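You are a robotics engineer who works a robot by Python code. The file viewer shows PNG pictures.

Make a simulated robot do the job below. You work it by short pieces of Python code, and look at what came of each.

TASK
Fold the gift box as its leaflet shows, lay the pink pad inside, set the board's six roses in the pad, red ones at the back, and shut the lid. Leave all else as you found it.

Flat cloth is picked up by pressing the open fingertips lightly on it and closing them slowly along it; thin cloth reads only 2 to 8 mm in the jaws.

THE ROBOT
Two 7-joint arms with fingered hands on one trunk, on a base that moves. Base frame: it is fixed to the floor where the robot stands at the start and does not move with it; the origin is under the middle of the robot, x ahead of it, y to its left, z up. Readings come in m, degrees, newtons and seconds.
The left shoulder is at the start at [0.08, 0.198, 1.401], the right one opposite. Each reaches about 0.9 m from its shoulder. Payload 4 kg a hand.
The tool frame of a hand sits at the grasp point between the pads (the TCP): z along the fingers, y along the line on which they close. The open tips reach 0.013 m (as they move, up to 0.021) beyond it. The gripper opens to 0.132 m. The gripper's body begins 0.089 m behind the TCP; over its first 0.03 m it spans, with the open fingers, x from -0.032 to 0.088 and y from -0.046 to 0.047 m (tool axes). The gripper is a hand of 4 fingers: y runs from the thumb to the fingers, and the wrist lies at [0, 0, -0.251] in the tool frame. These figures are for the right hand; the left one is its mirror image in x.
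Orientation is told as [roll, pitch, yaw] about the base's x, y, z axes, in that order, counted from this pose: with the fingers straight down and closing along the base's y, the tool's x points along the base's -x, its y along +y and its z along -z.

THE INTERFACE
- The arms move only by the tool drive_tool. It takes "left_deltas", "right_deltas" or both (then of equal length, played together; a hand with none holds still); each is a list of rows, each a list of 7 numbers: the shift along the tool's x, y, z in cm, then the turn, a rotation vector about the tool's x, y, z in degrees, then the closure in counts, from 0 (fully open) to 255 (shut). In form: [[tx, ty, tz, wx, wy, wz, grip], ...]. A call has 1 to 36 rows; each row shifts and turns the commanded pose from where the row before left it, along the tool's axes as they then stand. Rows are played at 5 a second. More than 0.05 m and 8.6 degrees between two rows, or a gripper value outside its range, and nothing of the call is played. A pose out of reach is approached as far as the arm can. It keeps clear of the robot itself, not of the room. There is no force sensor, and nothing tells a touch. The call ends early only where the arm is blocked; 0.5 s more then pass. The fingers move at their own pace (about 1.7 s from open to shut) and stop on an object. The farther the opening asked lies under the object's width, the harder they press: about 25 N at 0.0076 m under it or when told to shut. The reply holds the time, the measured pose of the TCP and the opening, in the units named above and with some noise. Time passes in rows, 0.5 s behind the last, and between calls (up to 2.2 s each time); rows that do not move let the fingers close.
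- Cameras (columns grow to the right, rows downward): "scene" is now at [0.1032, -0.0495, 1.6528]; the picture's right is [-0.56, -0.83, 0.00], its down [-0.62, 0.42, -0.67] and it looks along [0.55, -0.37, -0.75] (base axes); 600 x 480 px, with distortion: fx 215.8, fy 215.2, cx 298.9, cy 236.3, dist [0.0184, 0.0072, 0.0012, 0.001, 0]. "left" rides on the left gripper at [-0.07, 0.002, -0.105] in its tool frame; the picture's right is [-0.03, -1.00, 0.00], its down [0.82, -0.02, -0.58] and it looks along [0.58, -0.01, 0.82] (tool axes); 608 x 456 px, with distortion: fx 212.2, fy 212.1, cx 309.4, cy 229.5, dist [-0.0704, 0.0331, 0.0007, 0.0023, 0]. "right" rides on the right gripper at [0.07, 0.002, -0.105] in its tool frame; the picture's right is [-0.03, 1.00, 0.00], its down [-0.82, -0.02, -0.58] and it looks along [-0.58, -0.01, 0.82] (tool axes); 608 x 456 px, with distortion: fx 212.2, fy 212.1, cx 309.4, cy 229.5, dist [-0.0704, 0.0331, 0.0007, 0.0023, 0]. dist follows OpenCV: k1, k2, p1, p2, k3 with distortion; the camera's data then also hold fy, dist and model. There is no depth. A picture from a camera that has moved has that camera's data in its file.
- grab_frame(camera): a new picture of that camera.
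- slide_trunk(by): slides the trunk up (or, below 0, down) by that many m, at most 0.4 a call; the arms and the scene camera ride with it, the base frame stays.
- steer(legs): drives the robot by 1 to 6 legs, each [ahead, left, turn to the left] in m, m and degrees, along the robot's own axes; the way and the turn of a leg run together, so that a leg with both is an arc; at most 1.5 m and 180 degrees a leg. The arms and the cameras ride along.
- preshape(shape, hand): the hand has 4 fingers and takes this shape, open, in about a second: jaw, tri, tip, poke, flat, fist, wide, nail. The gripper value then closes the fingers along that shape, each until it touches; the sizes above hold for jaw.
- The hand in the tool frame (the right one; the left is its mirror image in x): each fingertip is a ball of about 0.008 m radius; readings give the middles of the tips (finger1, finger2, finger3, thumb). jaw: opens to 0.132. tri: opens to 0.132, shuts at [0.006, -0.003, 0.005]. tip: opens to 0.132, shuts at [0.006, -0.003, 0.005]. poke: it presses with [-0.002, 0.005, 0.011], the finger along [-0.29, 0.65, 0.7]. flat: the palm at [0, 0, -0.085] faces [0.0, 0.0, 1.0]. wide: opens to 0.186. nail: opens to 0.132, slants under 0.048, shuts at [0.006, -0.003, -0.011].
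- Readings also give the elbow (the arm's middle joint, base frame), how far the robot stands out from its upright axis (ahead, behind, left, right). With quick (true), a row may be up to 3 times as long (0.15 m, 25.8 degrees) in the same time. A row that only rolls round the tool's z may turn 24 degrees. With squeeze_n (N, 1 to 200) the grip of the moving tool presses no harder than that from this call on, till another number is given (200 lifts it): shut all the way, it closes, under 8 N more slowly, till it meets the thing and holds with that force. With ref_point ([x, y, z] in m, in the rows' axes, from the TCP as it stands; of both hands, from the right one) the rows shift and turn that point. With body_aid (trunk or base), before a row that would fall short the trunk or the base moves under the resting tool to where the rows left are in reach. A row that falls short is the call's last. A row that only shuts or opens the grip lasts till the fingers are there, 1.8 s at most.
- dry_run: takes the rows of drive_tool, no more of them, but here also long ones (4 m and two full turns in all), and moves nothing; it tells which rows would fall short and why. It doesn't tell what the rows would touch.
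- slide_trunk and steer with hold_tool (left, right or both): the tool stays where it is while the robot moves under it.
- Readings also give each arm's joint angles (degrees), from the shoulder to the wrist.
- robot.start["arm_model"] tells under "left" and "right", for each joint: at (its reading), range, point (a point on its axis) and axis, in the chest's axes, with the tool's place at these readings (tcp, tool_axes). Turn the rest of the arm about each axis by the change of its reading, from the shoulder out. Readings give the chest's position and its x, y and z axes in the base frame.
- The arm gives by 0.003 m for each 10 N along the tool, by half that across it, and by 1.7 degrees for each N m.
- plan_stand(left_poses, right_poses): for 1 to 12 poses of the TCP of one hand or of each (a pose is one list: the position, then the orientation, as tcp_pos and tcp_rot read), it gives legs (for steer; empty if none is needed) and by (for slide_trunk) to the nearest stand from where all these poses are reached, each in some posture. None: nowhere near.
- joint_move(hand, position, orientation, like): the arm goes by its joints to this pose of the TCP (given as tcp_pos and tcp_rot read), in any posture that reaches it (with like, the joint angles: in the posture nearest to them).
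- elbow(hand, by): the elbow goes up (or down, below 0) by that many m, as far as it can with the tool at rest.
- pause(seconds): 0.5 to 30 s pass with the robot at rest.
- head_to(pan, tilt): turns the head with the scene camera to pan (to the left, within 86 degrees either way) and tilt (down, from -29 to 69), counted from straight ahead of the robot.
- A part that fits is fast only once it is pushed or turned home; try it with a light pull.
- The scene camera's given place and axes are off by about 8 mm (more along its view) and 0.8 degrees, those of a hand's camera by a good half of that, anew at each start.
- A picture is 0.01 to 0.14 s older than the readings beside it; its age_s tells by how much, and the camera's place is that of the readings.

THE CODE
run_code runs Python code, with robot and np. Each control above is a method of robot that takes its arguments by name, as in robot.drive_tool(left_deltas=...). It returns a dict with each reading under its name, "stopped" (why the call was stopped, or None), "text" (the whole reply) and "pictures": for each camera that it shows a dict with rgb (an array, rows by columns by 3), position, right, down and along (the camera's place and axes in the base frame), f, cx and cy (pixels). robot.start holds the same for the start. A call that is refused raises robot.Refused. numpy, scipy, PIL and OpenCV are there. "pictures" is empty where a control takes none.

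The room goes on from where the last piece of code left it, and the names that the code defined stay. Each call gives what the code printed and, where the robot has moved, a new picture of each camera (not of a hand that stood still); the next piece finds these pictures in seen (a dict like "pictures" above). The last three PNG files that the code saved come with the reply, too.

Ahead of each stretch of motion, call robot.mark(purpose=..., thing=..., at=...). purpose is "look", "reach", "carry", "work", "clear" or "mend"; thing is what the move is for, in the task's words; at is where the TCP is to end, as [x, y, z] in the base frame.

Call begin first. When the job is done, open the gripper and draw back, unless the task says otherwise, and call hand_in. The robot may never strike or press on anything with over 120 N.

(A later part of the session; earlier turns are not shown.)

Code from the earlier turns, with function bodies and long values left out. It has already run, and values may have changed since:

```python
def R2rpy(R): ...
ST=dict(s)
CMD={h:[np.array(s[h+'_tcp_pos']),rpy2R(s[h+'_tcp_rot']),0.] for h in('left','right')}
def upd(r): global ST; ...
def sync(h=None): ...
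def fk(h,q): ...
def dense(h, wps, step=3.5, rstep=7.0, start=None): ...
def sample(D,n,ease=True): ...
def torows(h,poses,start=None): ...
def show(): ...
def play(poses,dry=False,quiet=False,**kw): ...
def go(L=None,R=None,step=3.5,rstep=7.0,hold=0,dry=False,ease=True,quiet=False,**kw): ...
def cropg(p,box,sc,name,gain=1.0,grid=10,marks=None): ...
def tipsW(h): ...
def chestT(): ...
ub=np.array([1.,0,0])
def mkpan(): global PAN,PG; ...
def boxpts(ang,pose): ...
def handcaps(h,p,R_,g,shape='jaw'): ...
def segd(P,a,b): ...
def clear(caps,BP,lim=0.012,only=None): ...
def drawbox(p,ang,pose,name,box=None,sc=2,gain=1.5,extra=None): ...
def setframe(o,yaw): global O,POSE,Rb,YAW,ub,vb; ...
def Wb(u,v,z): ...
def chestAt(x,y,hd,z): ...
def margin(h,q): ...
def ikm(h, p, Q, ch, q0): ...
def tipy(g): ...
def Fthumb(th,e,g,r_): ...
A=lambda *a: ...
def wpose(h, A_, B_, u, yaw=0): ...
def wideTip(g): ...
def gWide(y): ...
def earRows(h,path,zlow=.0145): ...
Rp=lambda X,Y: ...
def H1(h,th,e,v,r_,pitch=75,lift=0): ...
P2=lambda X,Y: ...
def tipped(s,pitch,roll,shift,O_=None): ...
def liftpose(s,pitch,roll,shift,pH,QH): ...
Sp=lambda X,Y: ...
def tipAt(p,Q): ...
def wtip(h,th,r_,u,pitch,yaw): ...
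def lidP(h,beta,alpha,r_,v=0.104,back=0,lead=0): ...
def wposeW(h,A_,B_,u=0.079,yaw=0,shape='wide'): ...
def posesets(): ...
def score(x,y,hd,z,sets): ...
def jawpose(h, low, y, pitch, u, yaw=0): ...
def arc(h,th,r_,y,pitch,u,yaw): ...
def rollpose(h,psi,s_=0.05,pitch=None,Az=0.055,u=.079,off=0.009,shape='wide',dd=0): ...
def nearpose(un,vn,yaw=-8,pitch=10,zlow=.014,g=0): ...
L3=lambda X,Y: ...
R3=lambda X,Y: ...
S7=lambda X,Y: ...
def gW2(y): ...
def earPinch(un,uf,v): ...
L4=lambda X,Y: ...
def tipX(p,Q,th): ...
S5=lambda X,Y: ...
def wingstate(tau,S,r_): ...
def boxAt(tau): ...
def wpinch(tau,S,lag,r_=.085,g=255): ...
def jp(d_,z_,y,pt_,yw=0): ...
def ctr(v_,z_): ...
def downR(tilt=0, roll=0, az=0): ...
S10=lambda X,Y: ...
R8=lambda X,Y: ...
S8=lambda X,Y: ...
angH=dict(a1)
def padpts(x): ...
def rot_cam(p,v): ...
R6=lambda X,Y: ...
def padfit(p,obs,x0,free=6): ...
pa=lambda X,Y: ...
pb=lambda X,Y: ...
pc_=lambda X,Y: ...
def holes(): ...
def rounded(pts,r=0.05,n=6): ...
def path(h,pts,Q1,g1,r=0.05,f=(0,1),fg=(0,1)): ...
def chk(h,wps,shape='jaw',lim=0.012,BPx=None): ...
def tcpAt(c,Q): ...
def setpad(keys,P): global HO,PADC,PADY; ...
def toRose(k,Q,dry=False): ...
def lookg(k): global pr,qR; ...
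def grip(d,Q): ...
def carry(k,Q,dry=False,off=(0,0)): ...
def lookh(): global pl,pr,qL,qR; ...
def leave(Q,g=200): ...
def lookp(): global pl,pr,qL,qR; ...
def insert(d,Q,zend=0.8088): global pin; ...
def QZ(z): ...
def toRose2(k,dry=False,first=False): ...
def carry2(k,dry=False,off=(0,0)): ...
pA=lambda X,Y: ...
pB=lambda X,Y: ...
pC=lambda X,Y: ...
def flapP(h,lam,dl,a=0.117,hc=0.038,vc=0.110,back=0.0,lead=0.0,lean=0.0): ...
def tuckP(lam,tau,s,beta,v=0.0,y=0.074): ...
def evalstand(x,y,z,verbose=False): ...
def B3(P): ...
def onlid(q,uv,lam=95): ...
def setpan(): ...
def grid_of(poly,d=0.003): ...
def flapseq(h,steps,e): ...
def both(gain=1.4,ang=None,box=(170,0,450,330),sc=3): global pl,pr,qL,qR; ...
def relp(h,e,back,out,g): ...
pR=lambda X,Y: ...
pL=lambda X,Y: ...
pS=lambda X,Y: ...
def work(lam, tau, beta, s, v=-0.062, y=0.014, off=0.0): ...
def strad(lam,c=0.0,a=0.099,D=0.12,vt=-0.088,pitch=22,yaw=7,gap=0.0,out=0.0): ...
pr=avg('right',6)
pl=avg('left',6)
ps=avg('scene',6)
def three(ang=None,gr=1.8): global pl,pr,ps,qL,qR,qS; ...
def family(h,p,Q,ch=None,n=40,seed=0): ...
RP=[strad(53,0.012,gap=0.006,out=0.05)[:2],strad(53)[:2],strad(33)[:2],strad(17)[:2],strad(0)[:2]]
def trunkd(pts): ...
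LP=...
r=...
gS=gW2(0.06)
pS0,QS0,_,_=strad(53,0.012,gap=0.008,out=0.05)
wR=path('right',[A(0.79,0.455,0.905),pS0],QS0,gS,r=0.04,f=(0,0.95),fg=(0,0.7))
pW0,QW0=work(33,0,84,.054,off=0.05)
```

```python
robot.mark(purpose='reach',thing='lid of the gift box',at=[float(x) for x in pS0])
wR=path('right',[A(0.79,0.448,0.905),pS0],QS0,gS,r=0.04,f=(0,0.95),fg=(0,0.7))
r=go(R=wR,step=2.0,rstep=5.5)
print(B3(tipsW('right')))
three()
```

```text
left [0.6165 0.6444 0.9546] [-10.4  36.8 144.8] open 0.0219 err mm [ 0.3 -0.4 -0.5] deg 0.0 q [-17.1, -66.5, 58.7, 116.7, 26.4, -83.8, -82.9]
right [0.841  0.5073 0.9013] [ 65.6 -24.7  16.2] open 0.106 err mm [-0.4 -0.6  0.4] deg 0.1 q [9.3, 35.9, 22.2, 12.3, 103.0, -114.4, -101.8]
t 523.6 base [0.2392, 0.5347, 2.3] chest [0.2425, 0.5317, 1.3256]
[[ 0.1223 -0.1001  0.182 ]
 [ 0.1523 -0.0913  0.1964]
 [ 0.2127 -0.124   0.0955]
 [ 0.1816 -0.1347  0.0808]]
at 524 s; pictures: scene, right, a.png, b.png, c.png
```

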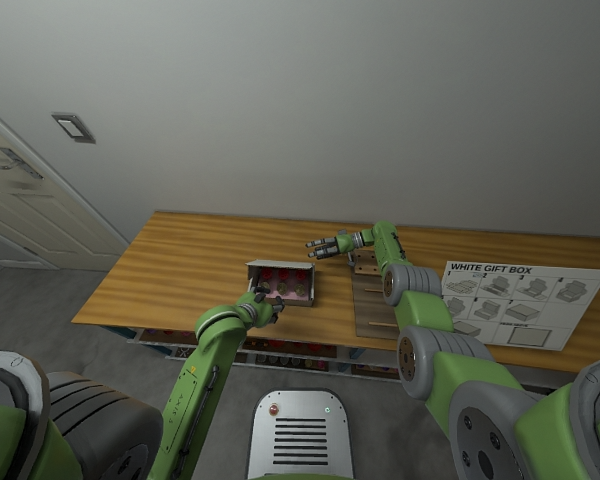

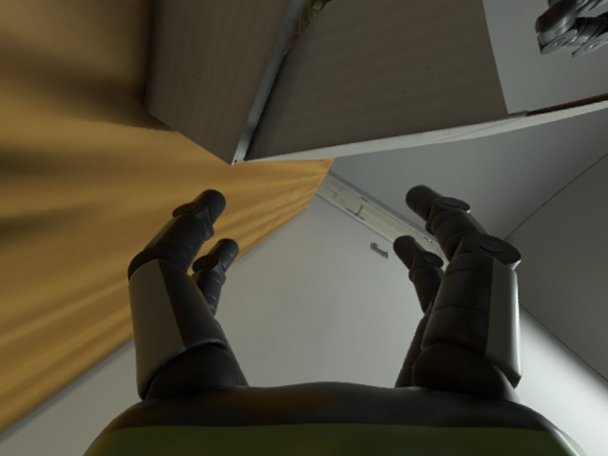

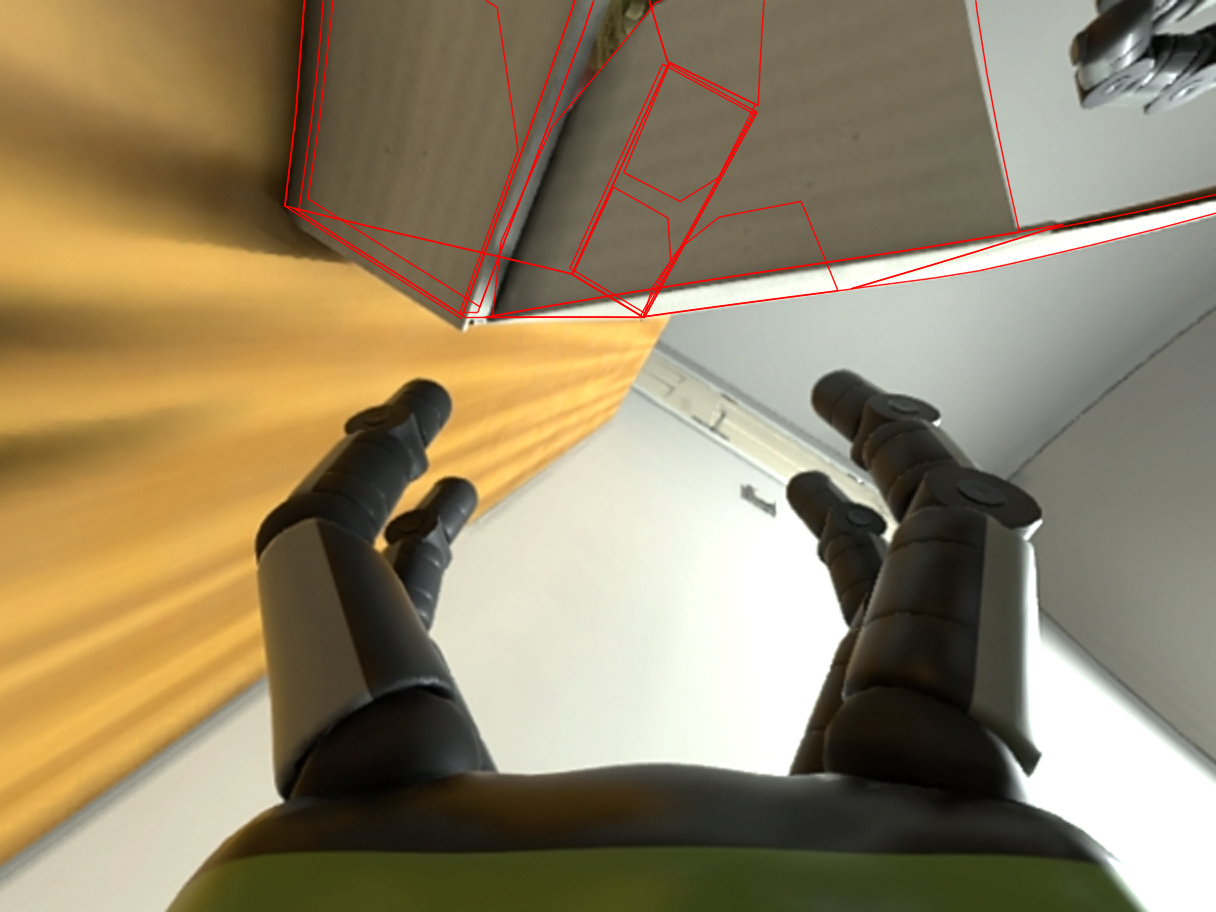

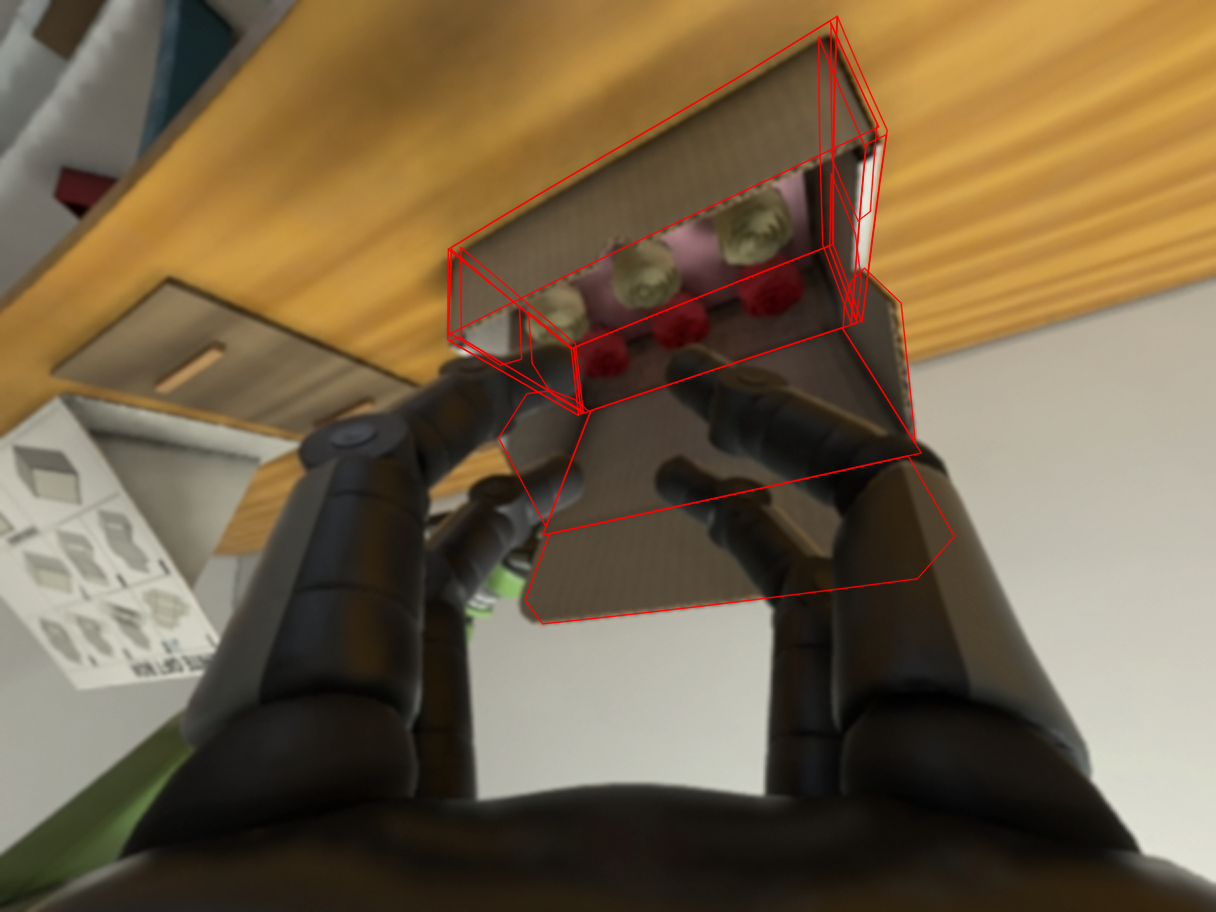

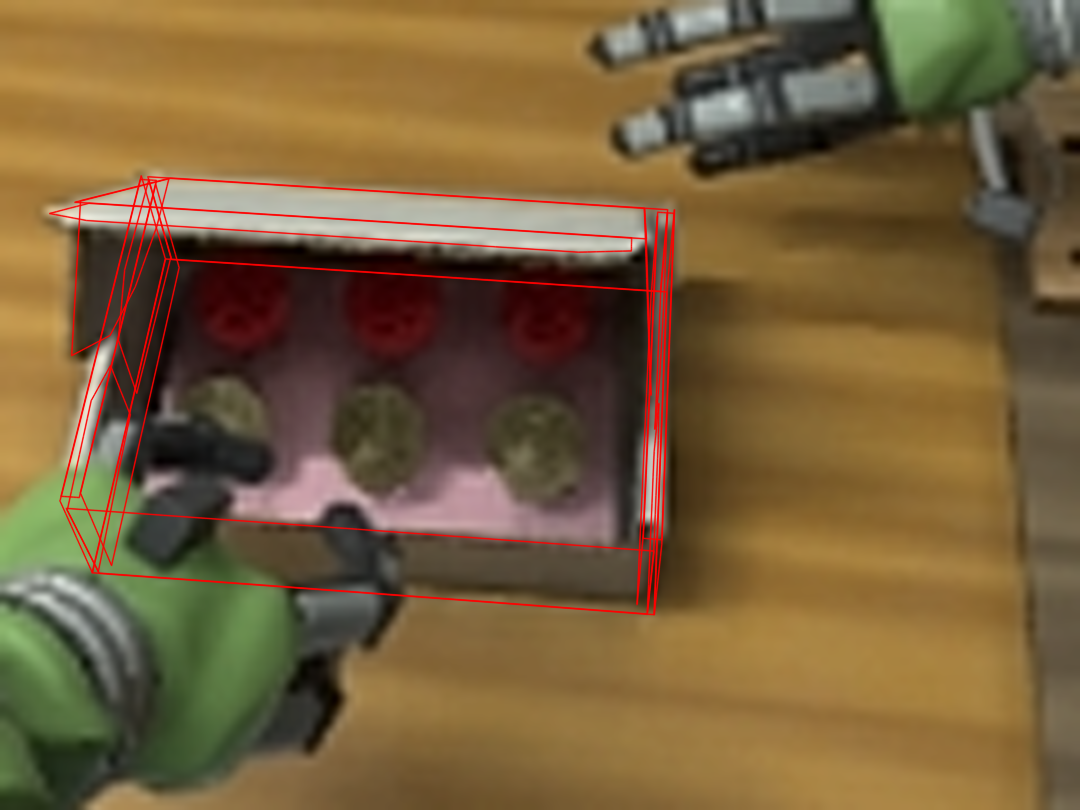

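```python
print(POSE,angH)
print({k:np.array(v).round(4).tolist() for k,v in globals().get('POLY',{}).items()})
drawbox(pr,angH,POSE,'a.png',(120,80,300,190),7,2.2)
```

```text
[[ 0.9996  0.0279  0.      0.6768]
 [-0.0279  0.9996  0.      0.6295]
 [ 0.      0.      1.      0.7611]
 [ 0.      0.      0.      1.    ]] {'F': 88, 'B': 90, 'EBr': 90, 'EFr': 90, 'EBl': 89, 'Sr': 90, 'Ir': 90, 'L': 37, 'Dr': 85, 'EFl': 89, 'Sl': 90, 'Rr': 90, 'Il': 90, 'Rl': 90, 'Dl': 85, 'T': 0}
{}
at 524 s; pictures: a.png
```

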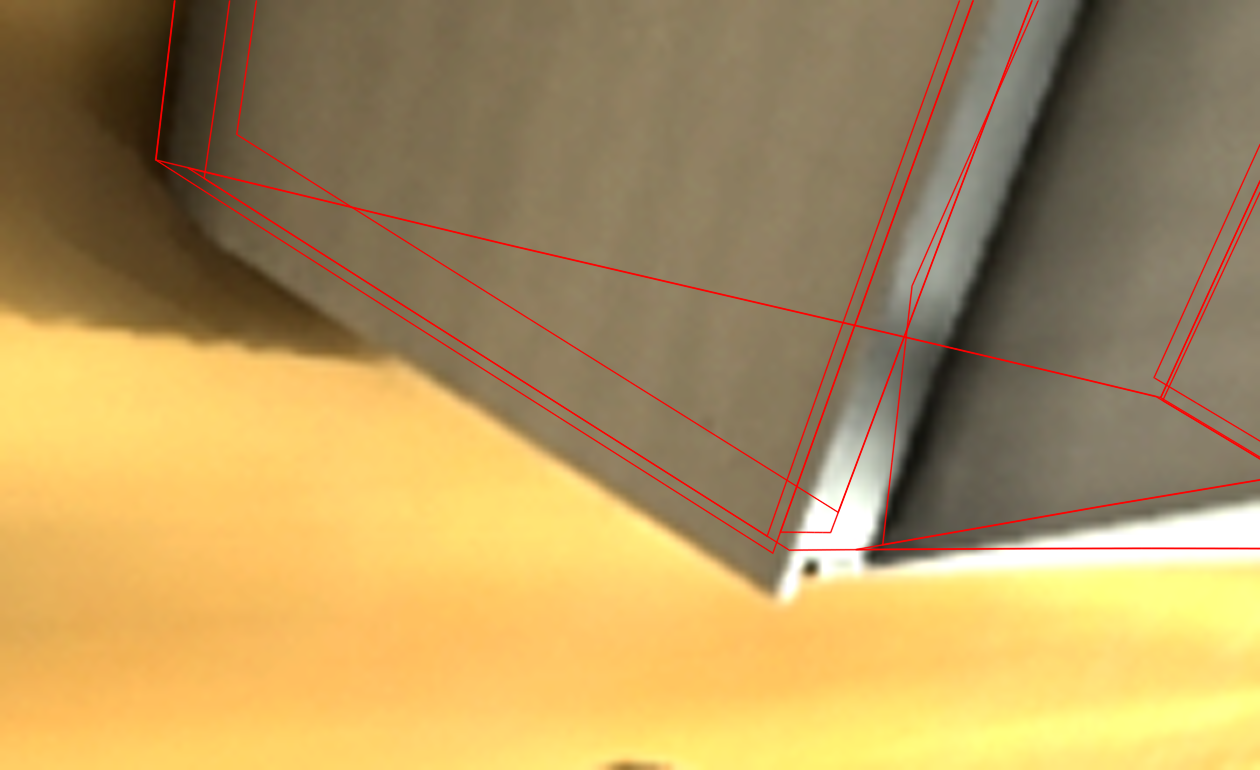

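```python
print({k:(v[0],v[1],v[2],np.round(v[3],4).tolist()) for k,v in PAN.items() if k in('F','B','L','T','Dr','Sr','Rr')})
setframe(A(0.6768,0.6295,0.7611)+0.0042*ub,-1.6)
angH.update(F=89,B=92,L=35)
drawbox(pr,angH,POSE,'a.png',(120,0,608,200),3,2.0)
drawbox(pl,angH,POSE,'b.png',(210,0,490,330),4,1.5)
drawbox(ps,angH,POSE,'c.png',(240,240,340,320),11,1.4)
```

```text
{'F': ('base', (0, 0), (0, 1), [[0.0, -0.119], [0.0, 0.119], [-0.072, 0.119], [-0.072, -0.119]]), 'B': ('base', (0.158, 0), (0, -1), [[0.158, -0.119], [0.2305, -0.119], [0.2305, 0.119], [0.158, 0.119]]), 'L': ('B', (0.2305, 0), (0, -1), [[0.2305, -0.1085], [0.3825, -0.1085], [0.3825, 0.1085], [0.2305, 0.1085]]), 'T': ('L', (0.3825, 0), (0, -1), [[0.3825, -0.103], [0.4325, -0.103], [0.449, -0.085], [0.449, 0.085], [0.4325, 0.103], [0.3825, 0.103]]), 'Dr': ('L', (0, -0.1085), (-1, 0), [[0.2335, -0.1085], [0.2425, -0.1295], [0.2655, -0.1545], [0.2965, -0.1715], [0.3525, -0.1715], [0.375, -0.1085]]), 'Sr': ('base', (0, -0.122), (-1, 0), [[0.0, -0.122], [0.0, -0.195], [0.158, -0.195], [0.158, -0.122]]), 'Rr': ('Sr', (0, -0.195), (-1, 0), [[0.002, -0.195], [0.002, -0.2025], [0.156, -0.2025], [0.156, -0.195]])}
at 524 s; pictures: a.png, b.png, c.png
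```

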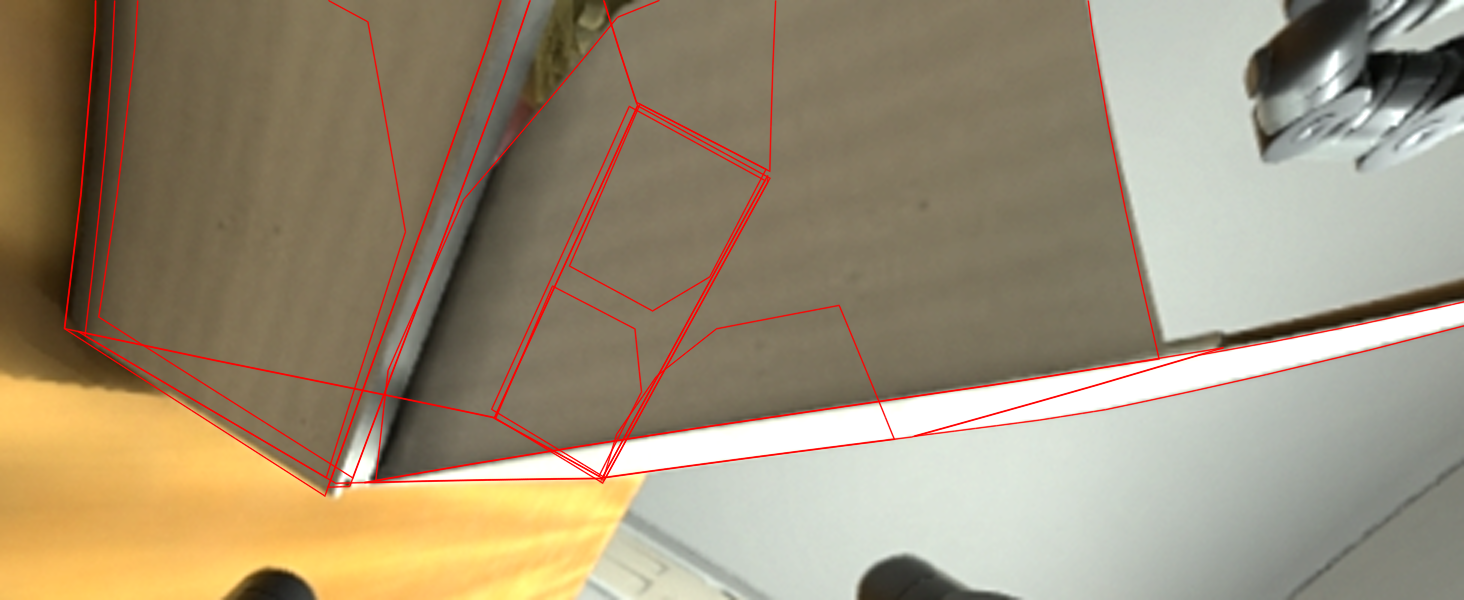

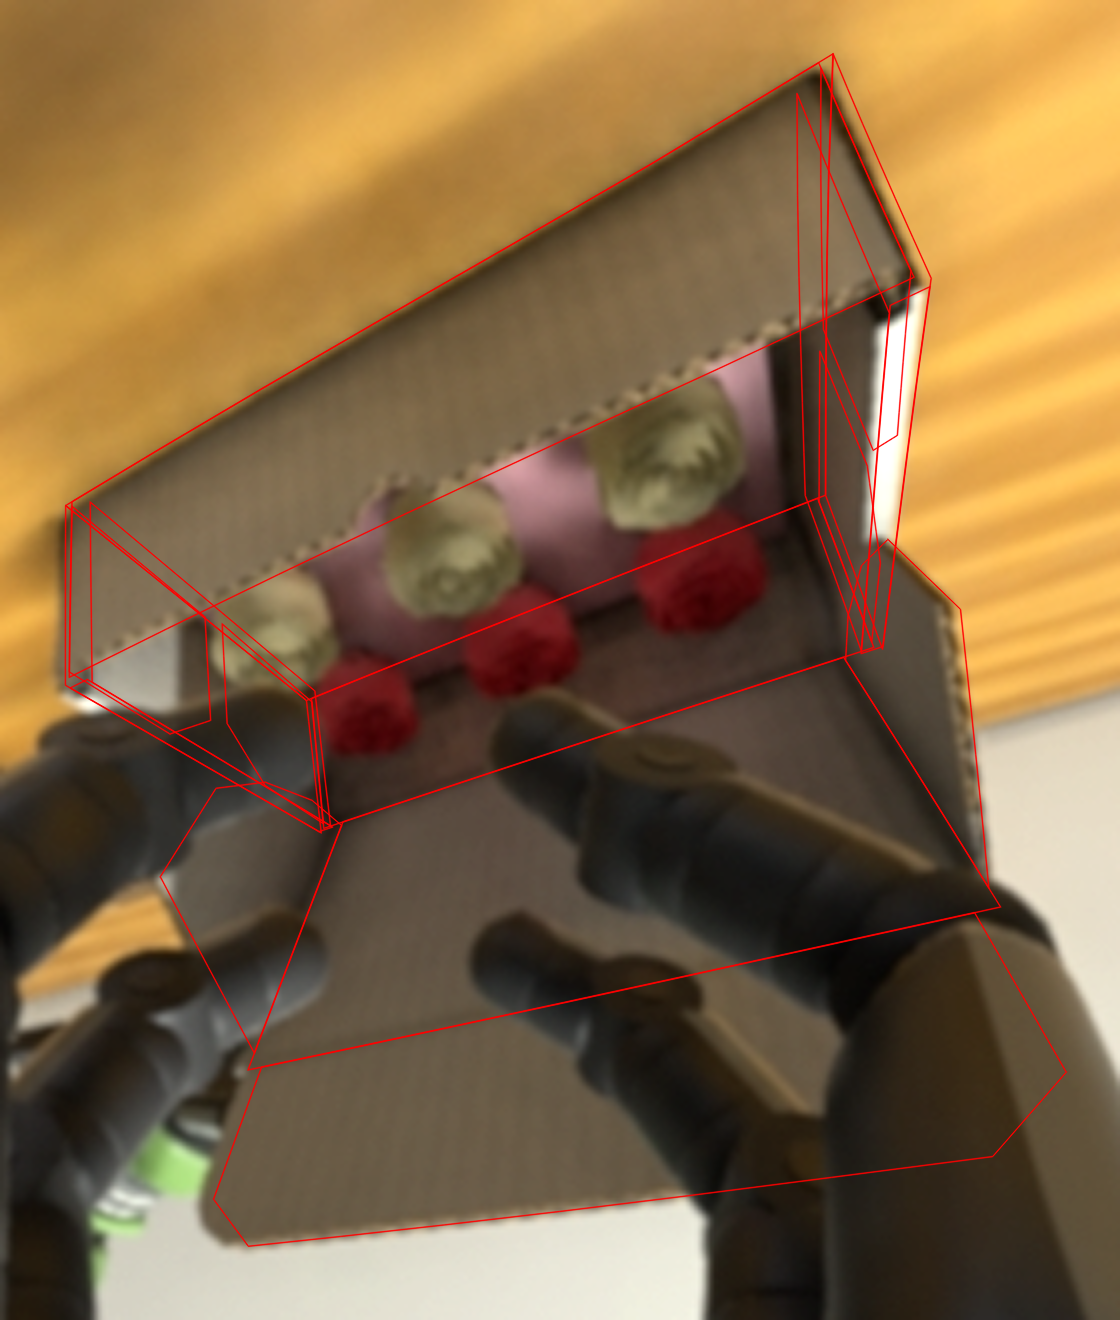

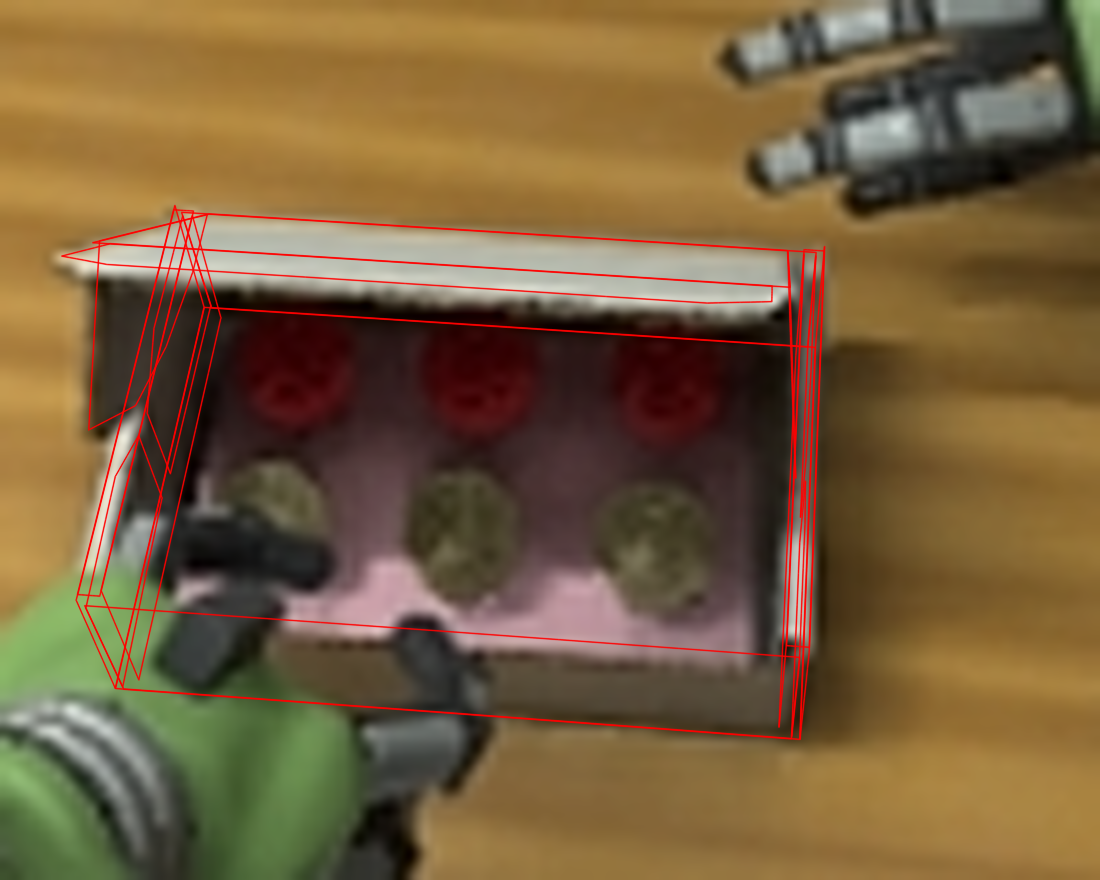

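```python
UH=0.1555; angH.update(F=88)
def angL(lam,tau=0,**k): return dict(angH,L=88-lam,T=tau,**k)
Rp=[]; lams=[]
for t in [0.15,0.4,0.65,0.85,1.0]:
    p,Q,x,f=strad(53,0.012-0.009*t,gap=0.008-0.006*t**2,out=0.05*(1-t)); Rp.append((p,Q,gS)); lams.append(53)
for lam in [52.5,50.5,48,45,42,39,36.5,34.5,33.3,33]:
    p,Q,x,f=strad(lam,0,gap=0.0012); Rp.append((p,Q,gS)); lams.append(lam)
for (p,Q,g),l in zip(Rp,lams):
    tp=B3([p+Q@A(0.018,0.06,0.005),p+Q@A(0.018,-0.06,0.005)]); print(l,tp.ravel(),clear(handcaps('right',p,Q,g,'wide'),boxpts(angL(l),POSE),0.004))
pW0,QW0=work(33,0,84,.054,v=-0.062,off=0.03); gF=239
wL=path('left',[Wb(-0.07,-0.03,0.255),pW0+A(-0.005,0,0.03),pW0],QW0,gF,r=0.03,f=(0,0.8))
D=dense('left',wL,3.5,7.0); Lp=sample(D,len(Rp))
q=np.array(ST['left_joint angles'])
for (p,Q,g),l,(p2,Q2,g2) in zip(Lp,lams,Rp):
    q,e=ikm('left',p,Q,chestT(),q)
    cl=handcaps('left',p,Q,g,'wide'); cr=handcaps('right',p2,Q2,g2,'wide')
    hh=min(segd(np.linspace(a,b,6),a2,b2).min()-r1-r2 for n1,a,b,r1 in cl for n2,a2,b2,r2 in cr)
    print(l,B3(p),margin('left',q).min().round(),round(e,1),clear(cl,boxpts(angL(l+3),POSE),0.03),'hands',round(hh,3))
print(np.array(torows('left',Lp)).round(1))
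```

```text
53 [ 0.118  -0.0942  0.1768  0.1775 -0.1271  0.0779] {}
53 [ 0.1145 -0.0831  0.1715  0.1753 -0.1156  0.0732] {}
53 [ 0.1108 -0.0718  0.1664  0.1723 -0.1041  0.0686] {}
53 [ 0.1077 -0.0627  0.1626  0.1694 -0.0949  0.0648] {}
53 [ 0.1058 -0.0556  0.159   0.1669 -0.088   0.0609] {'B': (4.0, '+t3'), 'Sr': (2.3, '+t2')}
52.5 [ 0.1027 -0.0564  0.1567  0.1661 -0.088   0.0599] {'B': (3.1, '+t3'), 'L': (3.4, '+f3'), 'EBr': (3.9, '+t2'), 'Sr': (1.4, '+t2'), 'Rr': (3.4, '+t2')}
50.5 [ 0.0997 -0.0574  0.1548  0.1661 -0.088   0.0596] {'B': (3.1, '+t3'), 'L': (3.5, '+f3'), 'EBr': (3.9, '+t2'), 'Sr': (1.4, '+t2'), 'Rr': (3.4, '+t2')}
48 [ 0.0962 -0.0587  0.1523  0.1661 -0.088   0.0593] {'B': (3.1, '+t3'), 'L': (3.6, '+f3'), 'EBr': (3.9, '+t2'), 'Sr': (1.4, '+t2'), 'Rr': (3.4, '+t2')}
45 [ 0.0921 -0.0603  0.1491  0.1661 -0.088   0.0588] {'B': (3.1, '+t3'), 'L': (3.7, '+f3'), 'EBr': (3.9, '+t2'), 'Sr': (1.4, '+t2'), 'Rr': (3.4, '+t2')}
42 [ 0.0882 -0.0619  0.1457  0.1661 -0.088   0.0582] {'B': (3.1, '+t3'), 'L': (3.8, '+f3'), 'EBr': (3.9, '+t2'), 'Sr': (1.5, '+t2'), 'Rr': (3.4, '+t2')}
39 [ 0.0844 -0.0636  0.1421  0.1661 -0.088   0.0575] {'B': (3.2, '+t3'), 'L': (3.9, '+f3'), 'EBr': (3.9, '+t2'), 'Sr': (1.5, '+t2'), 'Rr': (3.5, '+t2')}
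36.5 [ 0.0815 -0.065   0.1389  0.1661 -0.088   0.0569] {'B': (3.2, '+t3'), 'L': (4.0, '+f3'), 'EBr': (3.9, '+t2'), 'Sr': (1.5, '+t2'), 'Rr': (3.5, '+t2')}
34.5 [ 0.0792 -0.0661  0.1363  0.1661 -0.088   0.0564] {'B': (3.3, '+t3'), 'EBr': (3.9, '+t2'), 'Sr': (1.4, '+t2'), 'Rr': (3.6, '+t2')}
33.3 [ 0.0779 -0.0668  0.1347  0.1661 -0.088   0.0561] {'B': (3.3, '+t3'), 'EBr': (3.9, '+t2'), 'Sr': (1.4, '+t2'), 'Rr': (3.7, '+t2')}
33 [ 0.0776 -0.067   0.1343  0.1661 -0.088   0.056 ] {'B': (3.3, '+t3'), 'EBr': (3.9, '+t2'), 'Sr': (1.4, '+t2'), 'Rr': (3.7, '+t2')}
53 [[-0.0655  0.0106  0.1982]] 18.0 0.0 {} hands 0.185
53 [[-0.0661  0.0052  0.2058]] 19.0 0.0 {} hands 0.175
53 [[-0.0667 -0.0003  0.2134]] 21.0 0.0 {} hands 0.166
53 [[-0.0673 -0.0057  0.2211]] 23.0 0.0 {} hands 0.16
53 [[-0.0679 -0.0112  0.2287]] 25.0 0.0 {} hands 0.158
52.5 [[-0.0679 -0.0169  0.2361]] 25.0 0.0 {} hands 0.157
50.5 [[-0.0664 -0.0231  0.2429]] 22.0 0.0 {} hands 0.156
48 [[-0.0626 -0.0296  0.2483]] 19.0 0.0 {} hands 0.153
45 [[-0.0568 -0.0359  0.2517]] 15.0 0.0 {} hands 0.147
42 [[-0.0495 -0.0416  0.253 ]] 11.0 0.0 {} hands 0.14
39 [[-0.0416 -0.0467  0.253 ]] 8.0 0.0 {'T': (29.1, '-t3')} hands 0.133
36.5 [[-0.0336 -0.0513  0.2516]] 5.0 0.1 {'T': (28.9, '-t3')} hands 0.126
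34.5 [[-0.026  -0.0555  0.2482]] 4.0 0.1 {} hands 0.118
33.3 [[-0.0133 -0.0614  0.2326]] 9.0 0.0 {'T': (17.0, '+f3')} hands 0.098
33 [[-0.0103 -0.062   0.2212]] 12.0 0.0 {'T': (5.9, '-f3')} hands 0.088
[[  0.4   0.2  -0.3  -0.9  -1.1   2.5 224.5]
 [  0.7   0.4  -0.5  -1.7  -2.    4.6 225.4]
 [  0.7   0.3  -0.6  -1.7  -2.    4.6 226.4]
 [  0.7   0.3  -0.6  -1.7  -2.    4.6 227.3]
 [  0.7   0.3  -0.6  -1.7  -2.    4.6 228.2]
 [  0.7   0.2  -0.6  -1.7  -2.    4.6 229.2]
 [  0.8   0.1  -0.5  -1.7  -2.    4.6 230.1]
 [  0.9  -0.1  -0.3  -1.7  -2.    4.6 231. ]
 [  0.9  -0.3  -0.1  -1.7  -2.    4.6 232. ]
 [  0.8  -0.5   0.1  -1.7  -2.    4.6 232.9]
 [  0.7  -0.6   0.2  -1.7  -2.    4.6 233.8]
 [  0.6  -0.7   0.3  -1.7  -2.    4.6 234.8]
 [  0.5  -0.7   0.5  -1.7  -2.    4.6 235.7]
 [  0.6  -1.1   1.7  -0.6  -0.7   1.5 237.8]
 [  0.1  -0.2   1.2   0.    0.    0.  239. ]]
at 524 s; pictures: none, as the robot has not moved
```

```python
Rp2=Rp+[Rp[-1]]
wL=path('left',[Wb(-0.072,-0.035,0.232),pW0+A(-0.005,0,0.012),pW0],QW0,gF,r=0.03,f=(0,0.9))
Lp=sample(dense('left',wL,3.5,7.0),len(Rp2)); q=np.array(ST['left_joint angles']); ok=True
for (p,Q,g),l in zip(Lp,lams+[33]):
    q,e=ikm('left',p,Q,chestT(),q); c=clear(handcaps('left',p,Q,g,'wide'),boxpts(angL(l+2),POSE),0.02); print(l,margin('left',q).min().round(),c)
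    if c and min(v[0] for v in c.values())<6: ok=False
if ok:
    robot.mark(purpose='work',thing='lid of the gift box',at=[float(x) for x in Rp[-1][0]])
    r=play({'right':Rp2,'left':Lp})
    print(B3(tipsW('right')),B3(tipsW('left')))
    angH=angL(33); three()
```

```text
53 17.0 {}
53 19.0 {}
53 21.0 {}
53 22.0 {}
53 25.0 {}
52.5 26.0 {}
50.5 27.0 {}
48 25.0 {}
45 23.0 {}
42 20.0 {}
39 17.0 {'T': (16.2, '+t3')}
36.5 15.0 {'T': (15.0, '-t3')}
34.5 12.0 {'T': (17.9, '-t3')}
33.3 10.0 {}
33 9.0 {'T': (17.2, '-f3')}
33 12.0 {'T': (8.8, '-f3')}
left [0.6703 0.5657 0.9856] [-6.5  0.2 88. ] open 0.011 err mm [ 1.3 -2.   3.3] deg 0.7 q [-29.4, -29.0, 87.5, 59.9, 56.8, -147.3, -96.6]
right [0.8149 0.5478 0.8708] [ 60.6 -40.9  25.8] open 0.1064 err mm [ 1.7 -2.1  0.9] deg 0.5 q [5.0, 27.0, 25.0, 18.6, 102.1, -109.4, -120.7]
t 527.3 base [0.2393, 0.5347, 2.3] chest [0.2432, 0.5318, 1.3267]
[[ 0.0787 -0.0678  0.1363]
 [ 0.1026 -0.0567  0.1597]
 [ 0.1925 -0.0766  0.0797]
 [ 0.1684 -0.0899  0.0565]] [[-0.022  -0.0456  0.2181]
 [-0.0225 -0.0809  0.2172]
 [ 0.0073 -0.0814  0.2194]
 [ 0.0098 -0.045   0.2194]]
at 527 s; pictures: scene, right, left, a.png, b.png, c.png
```

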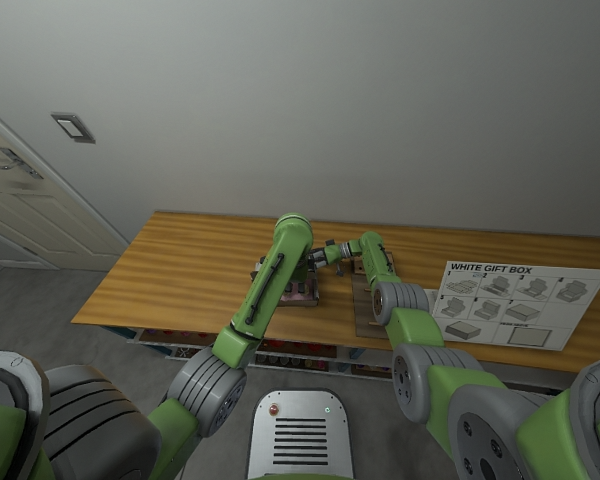

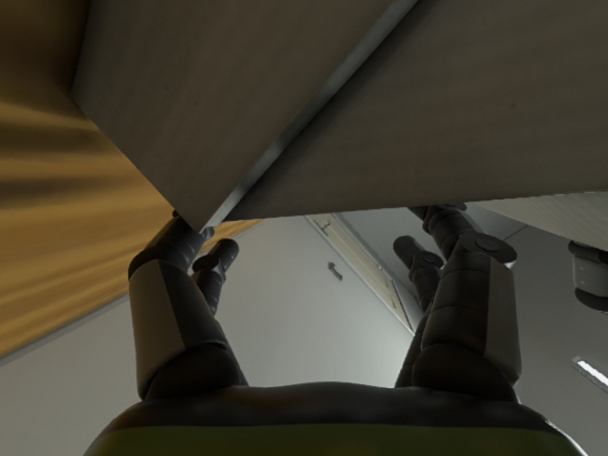

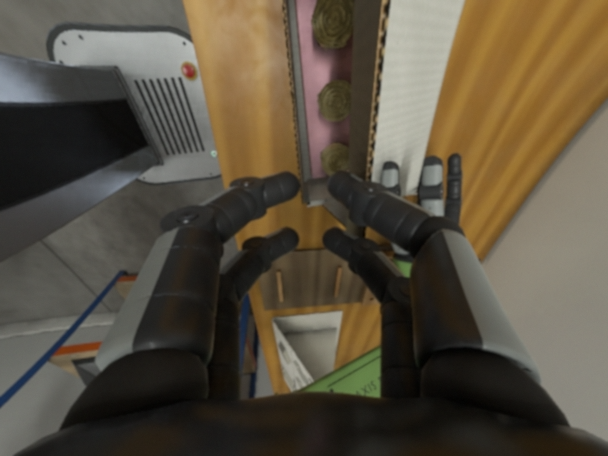

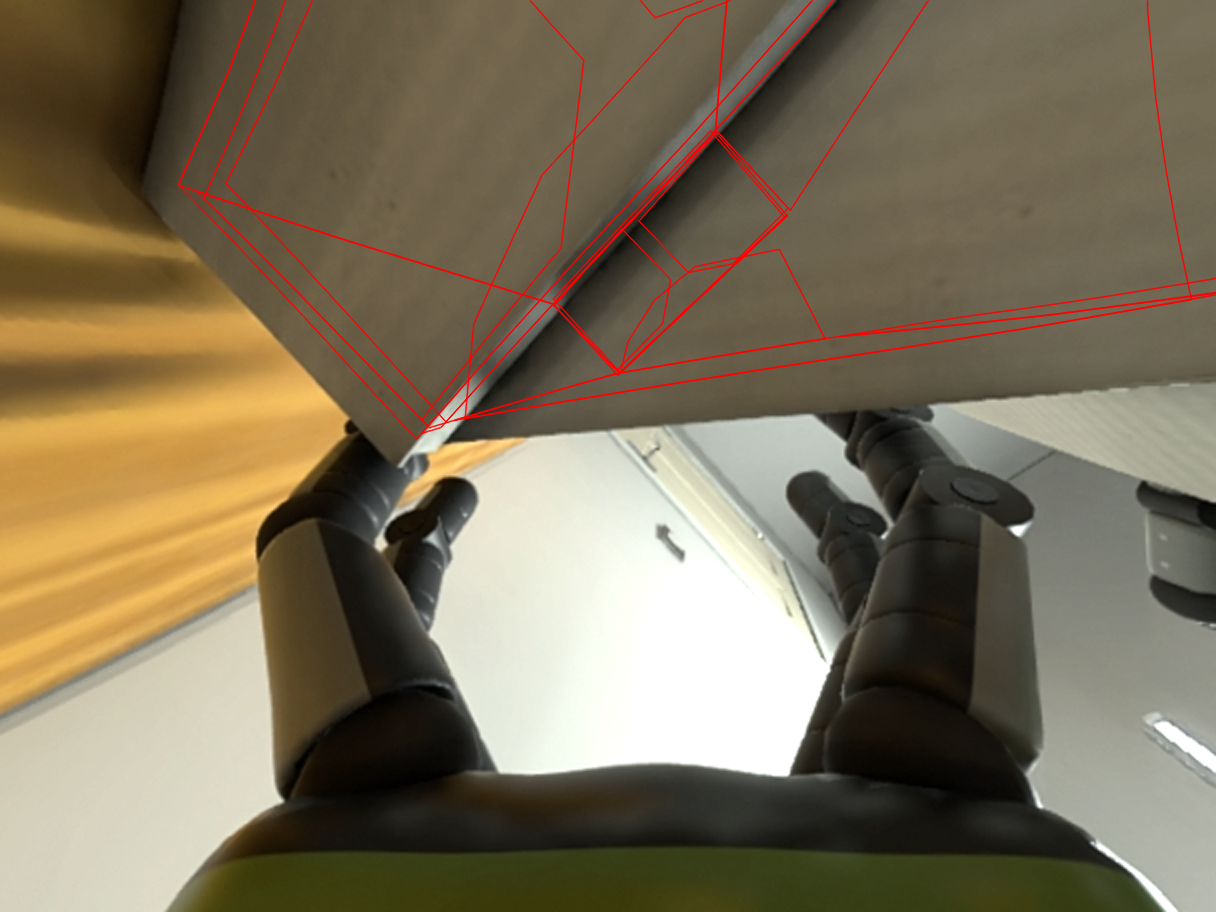

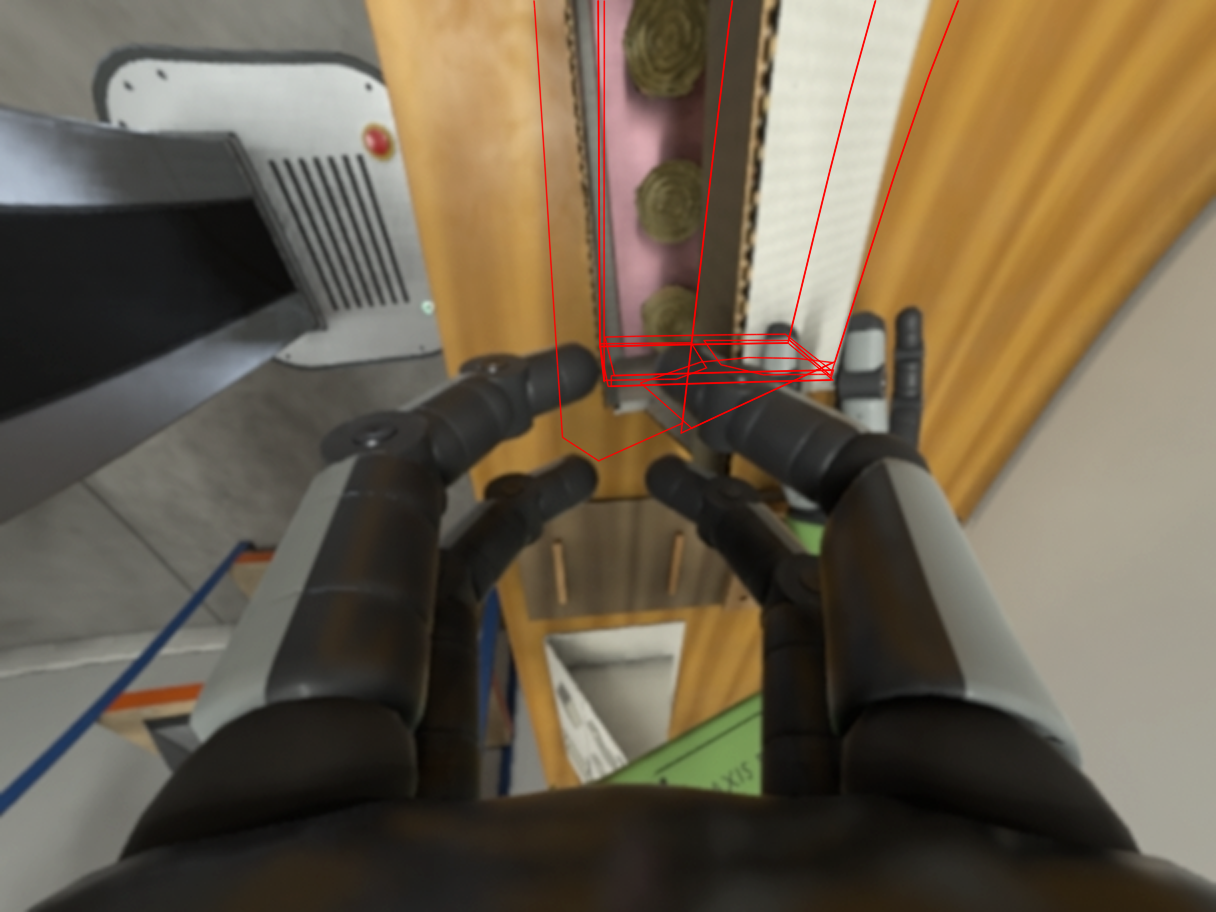

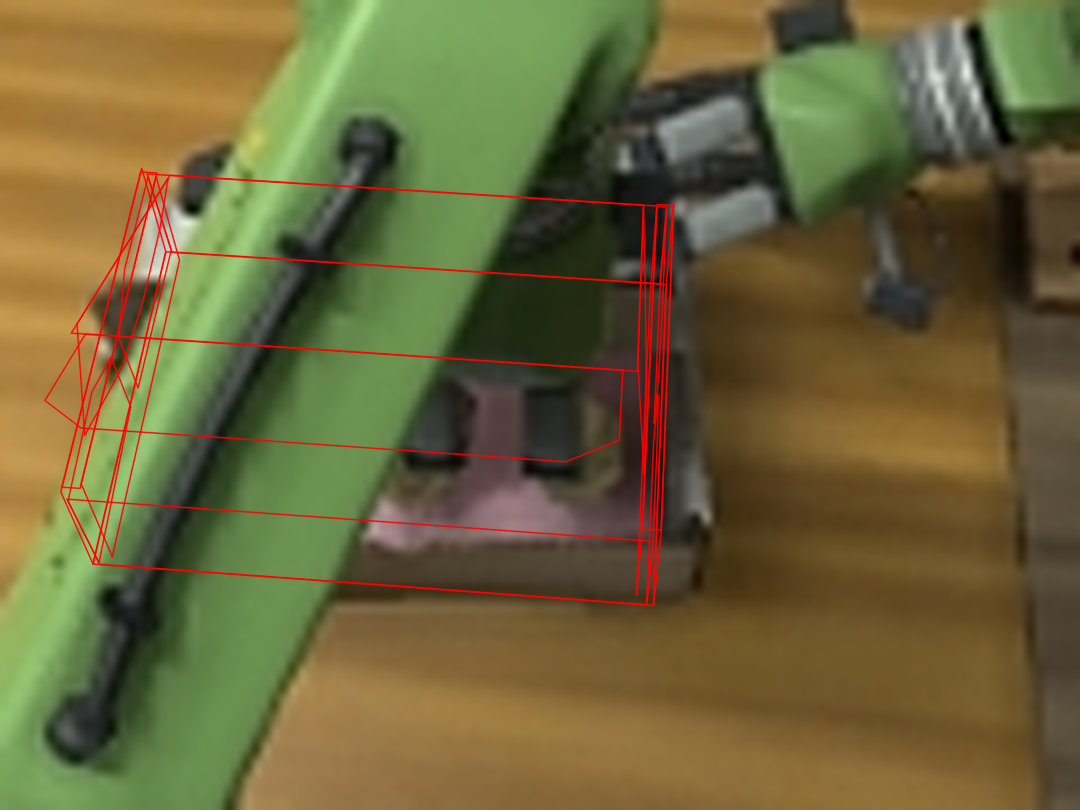

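```python
cropg(pr,(40,0,608,330),2,'a.png',1.9,20)
cropg(pl,(260,0,490,260),5,'b.png',1.3,10)
cropg(ps,(240,240,350,320),10,'c.png',1.5,10)
```

```text
at 527 s; pictures: a.png, b.png, c.png
```

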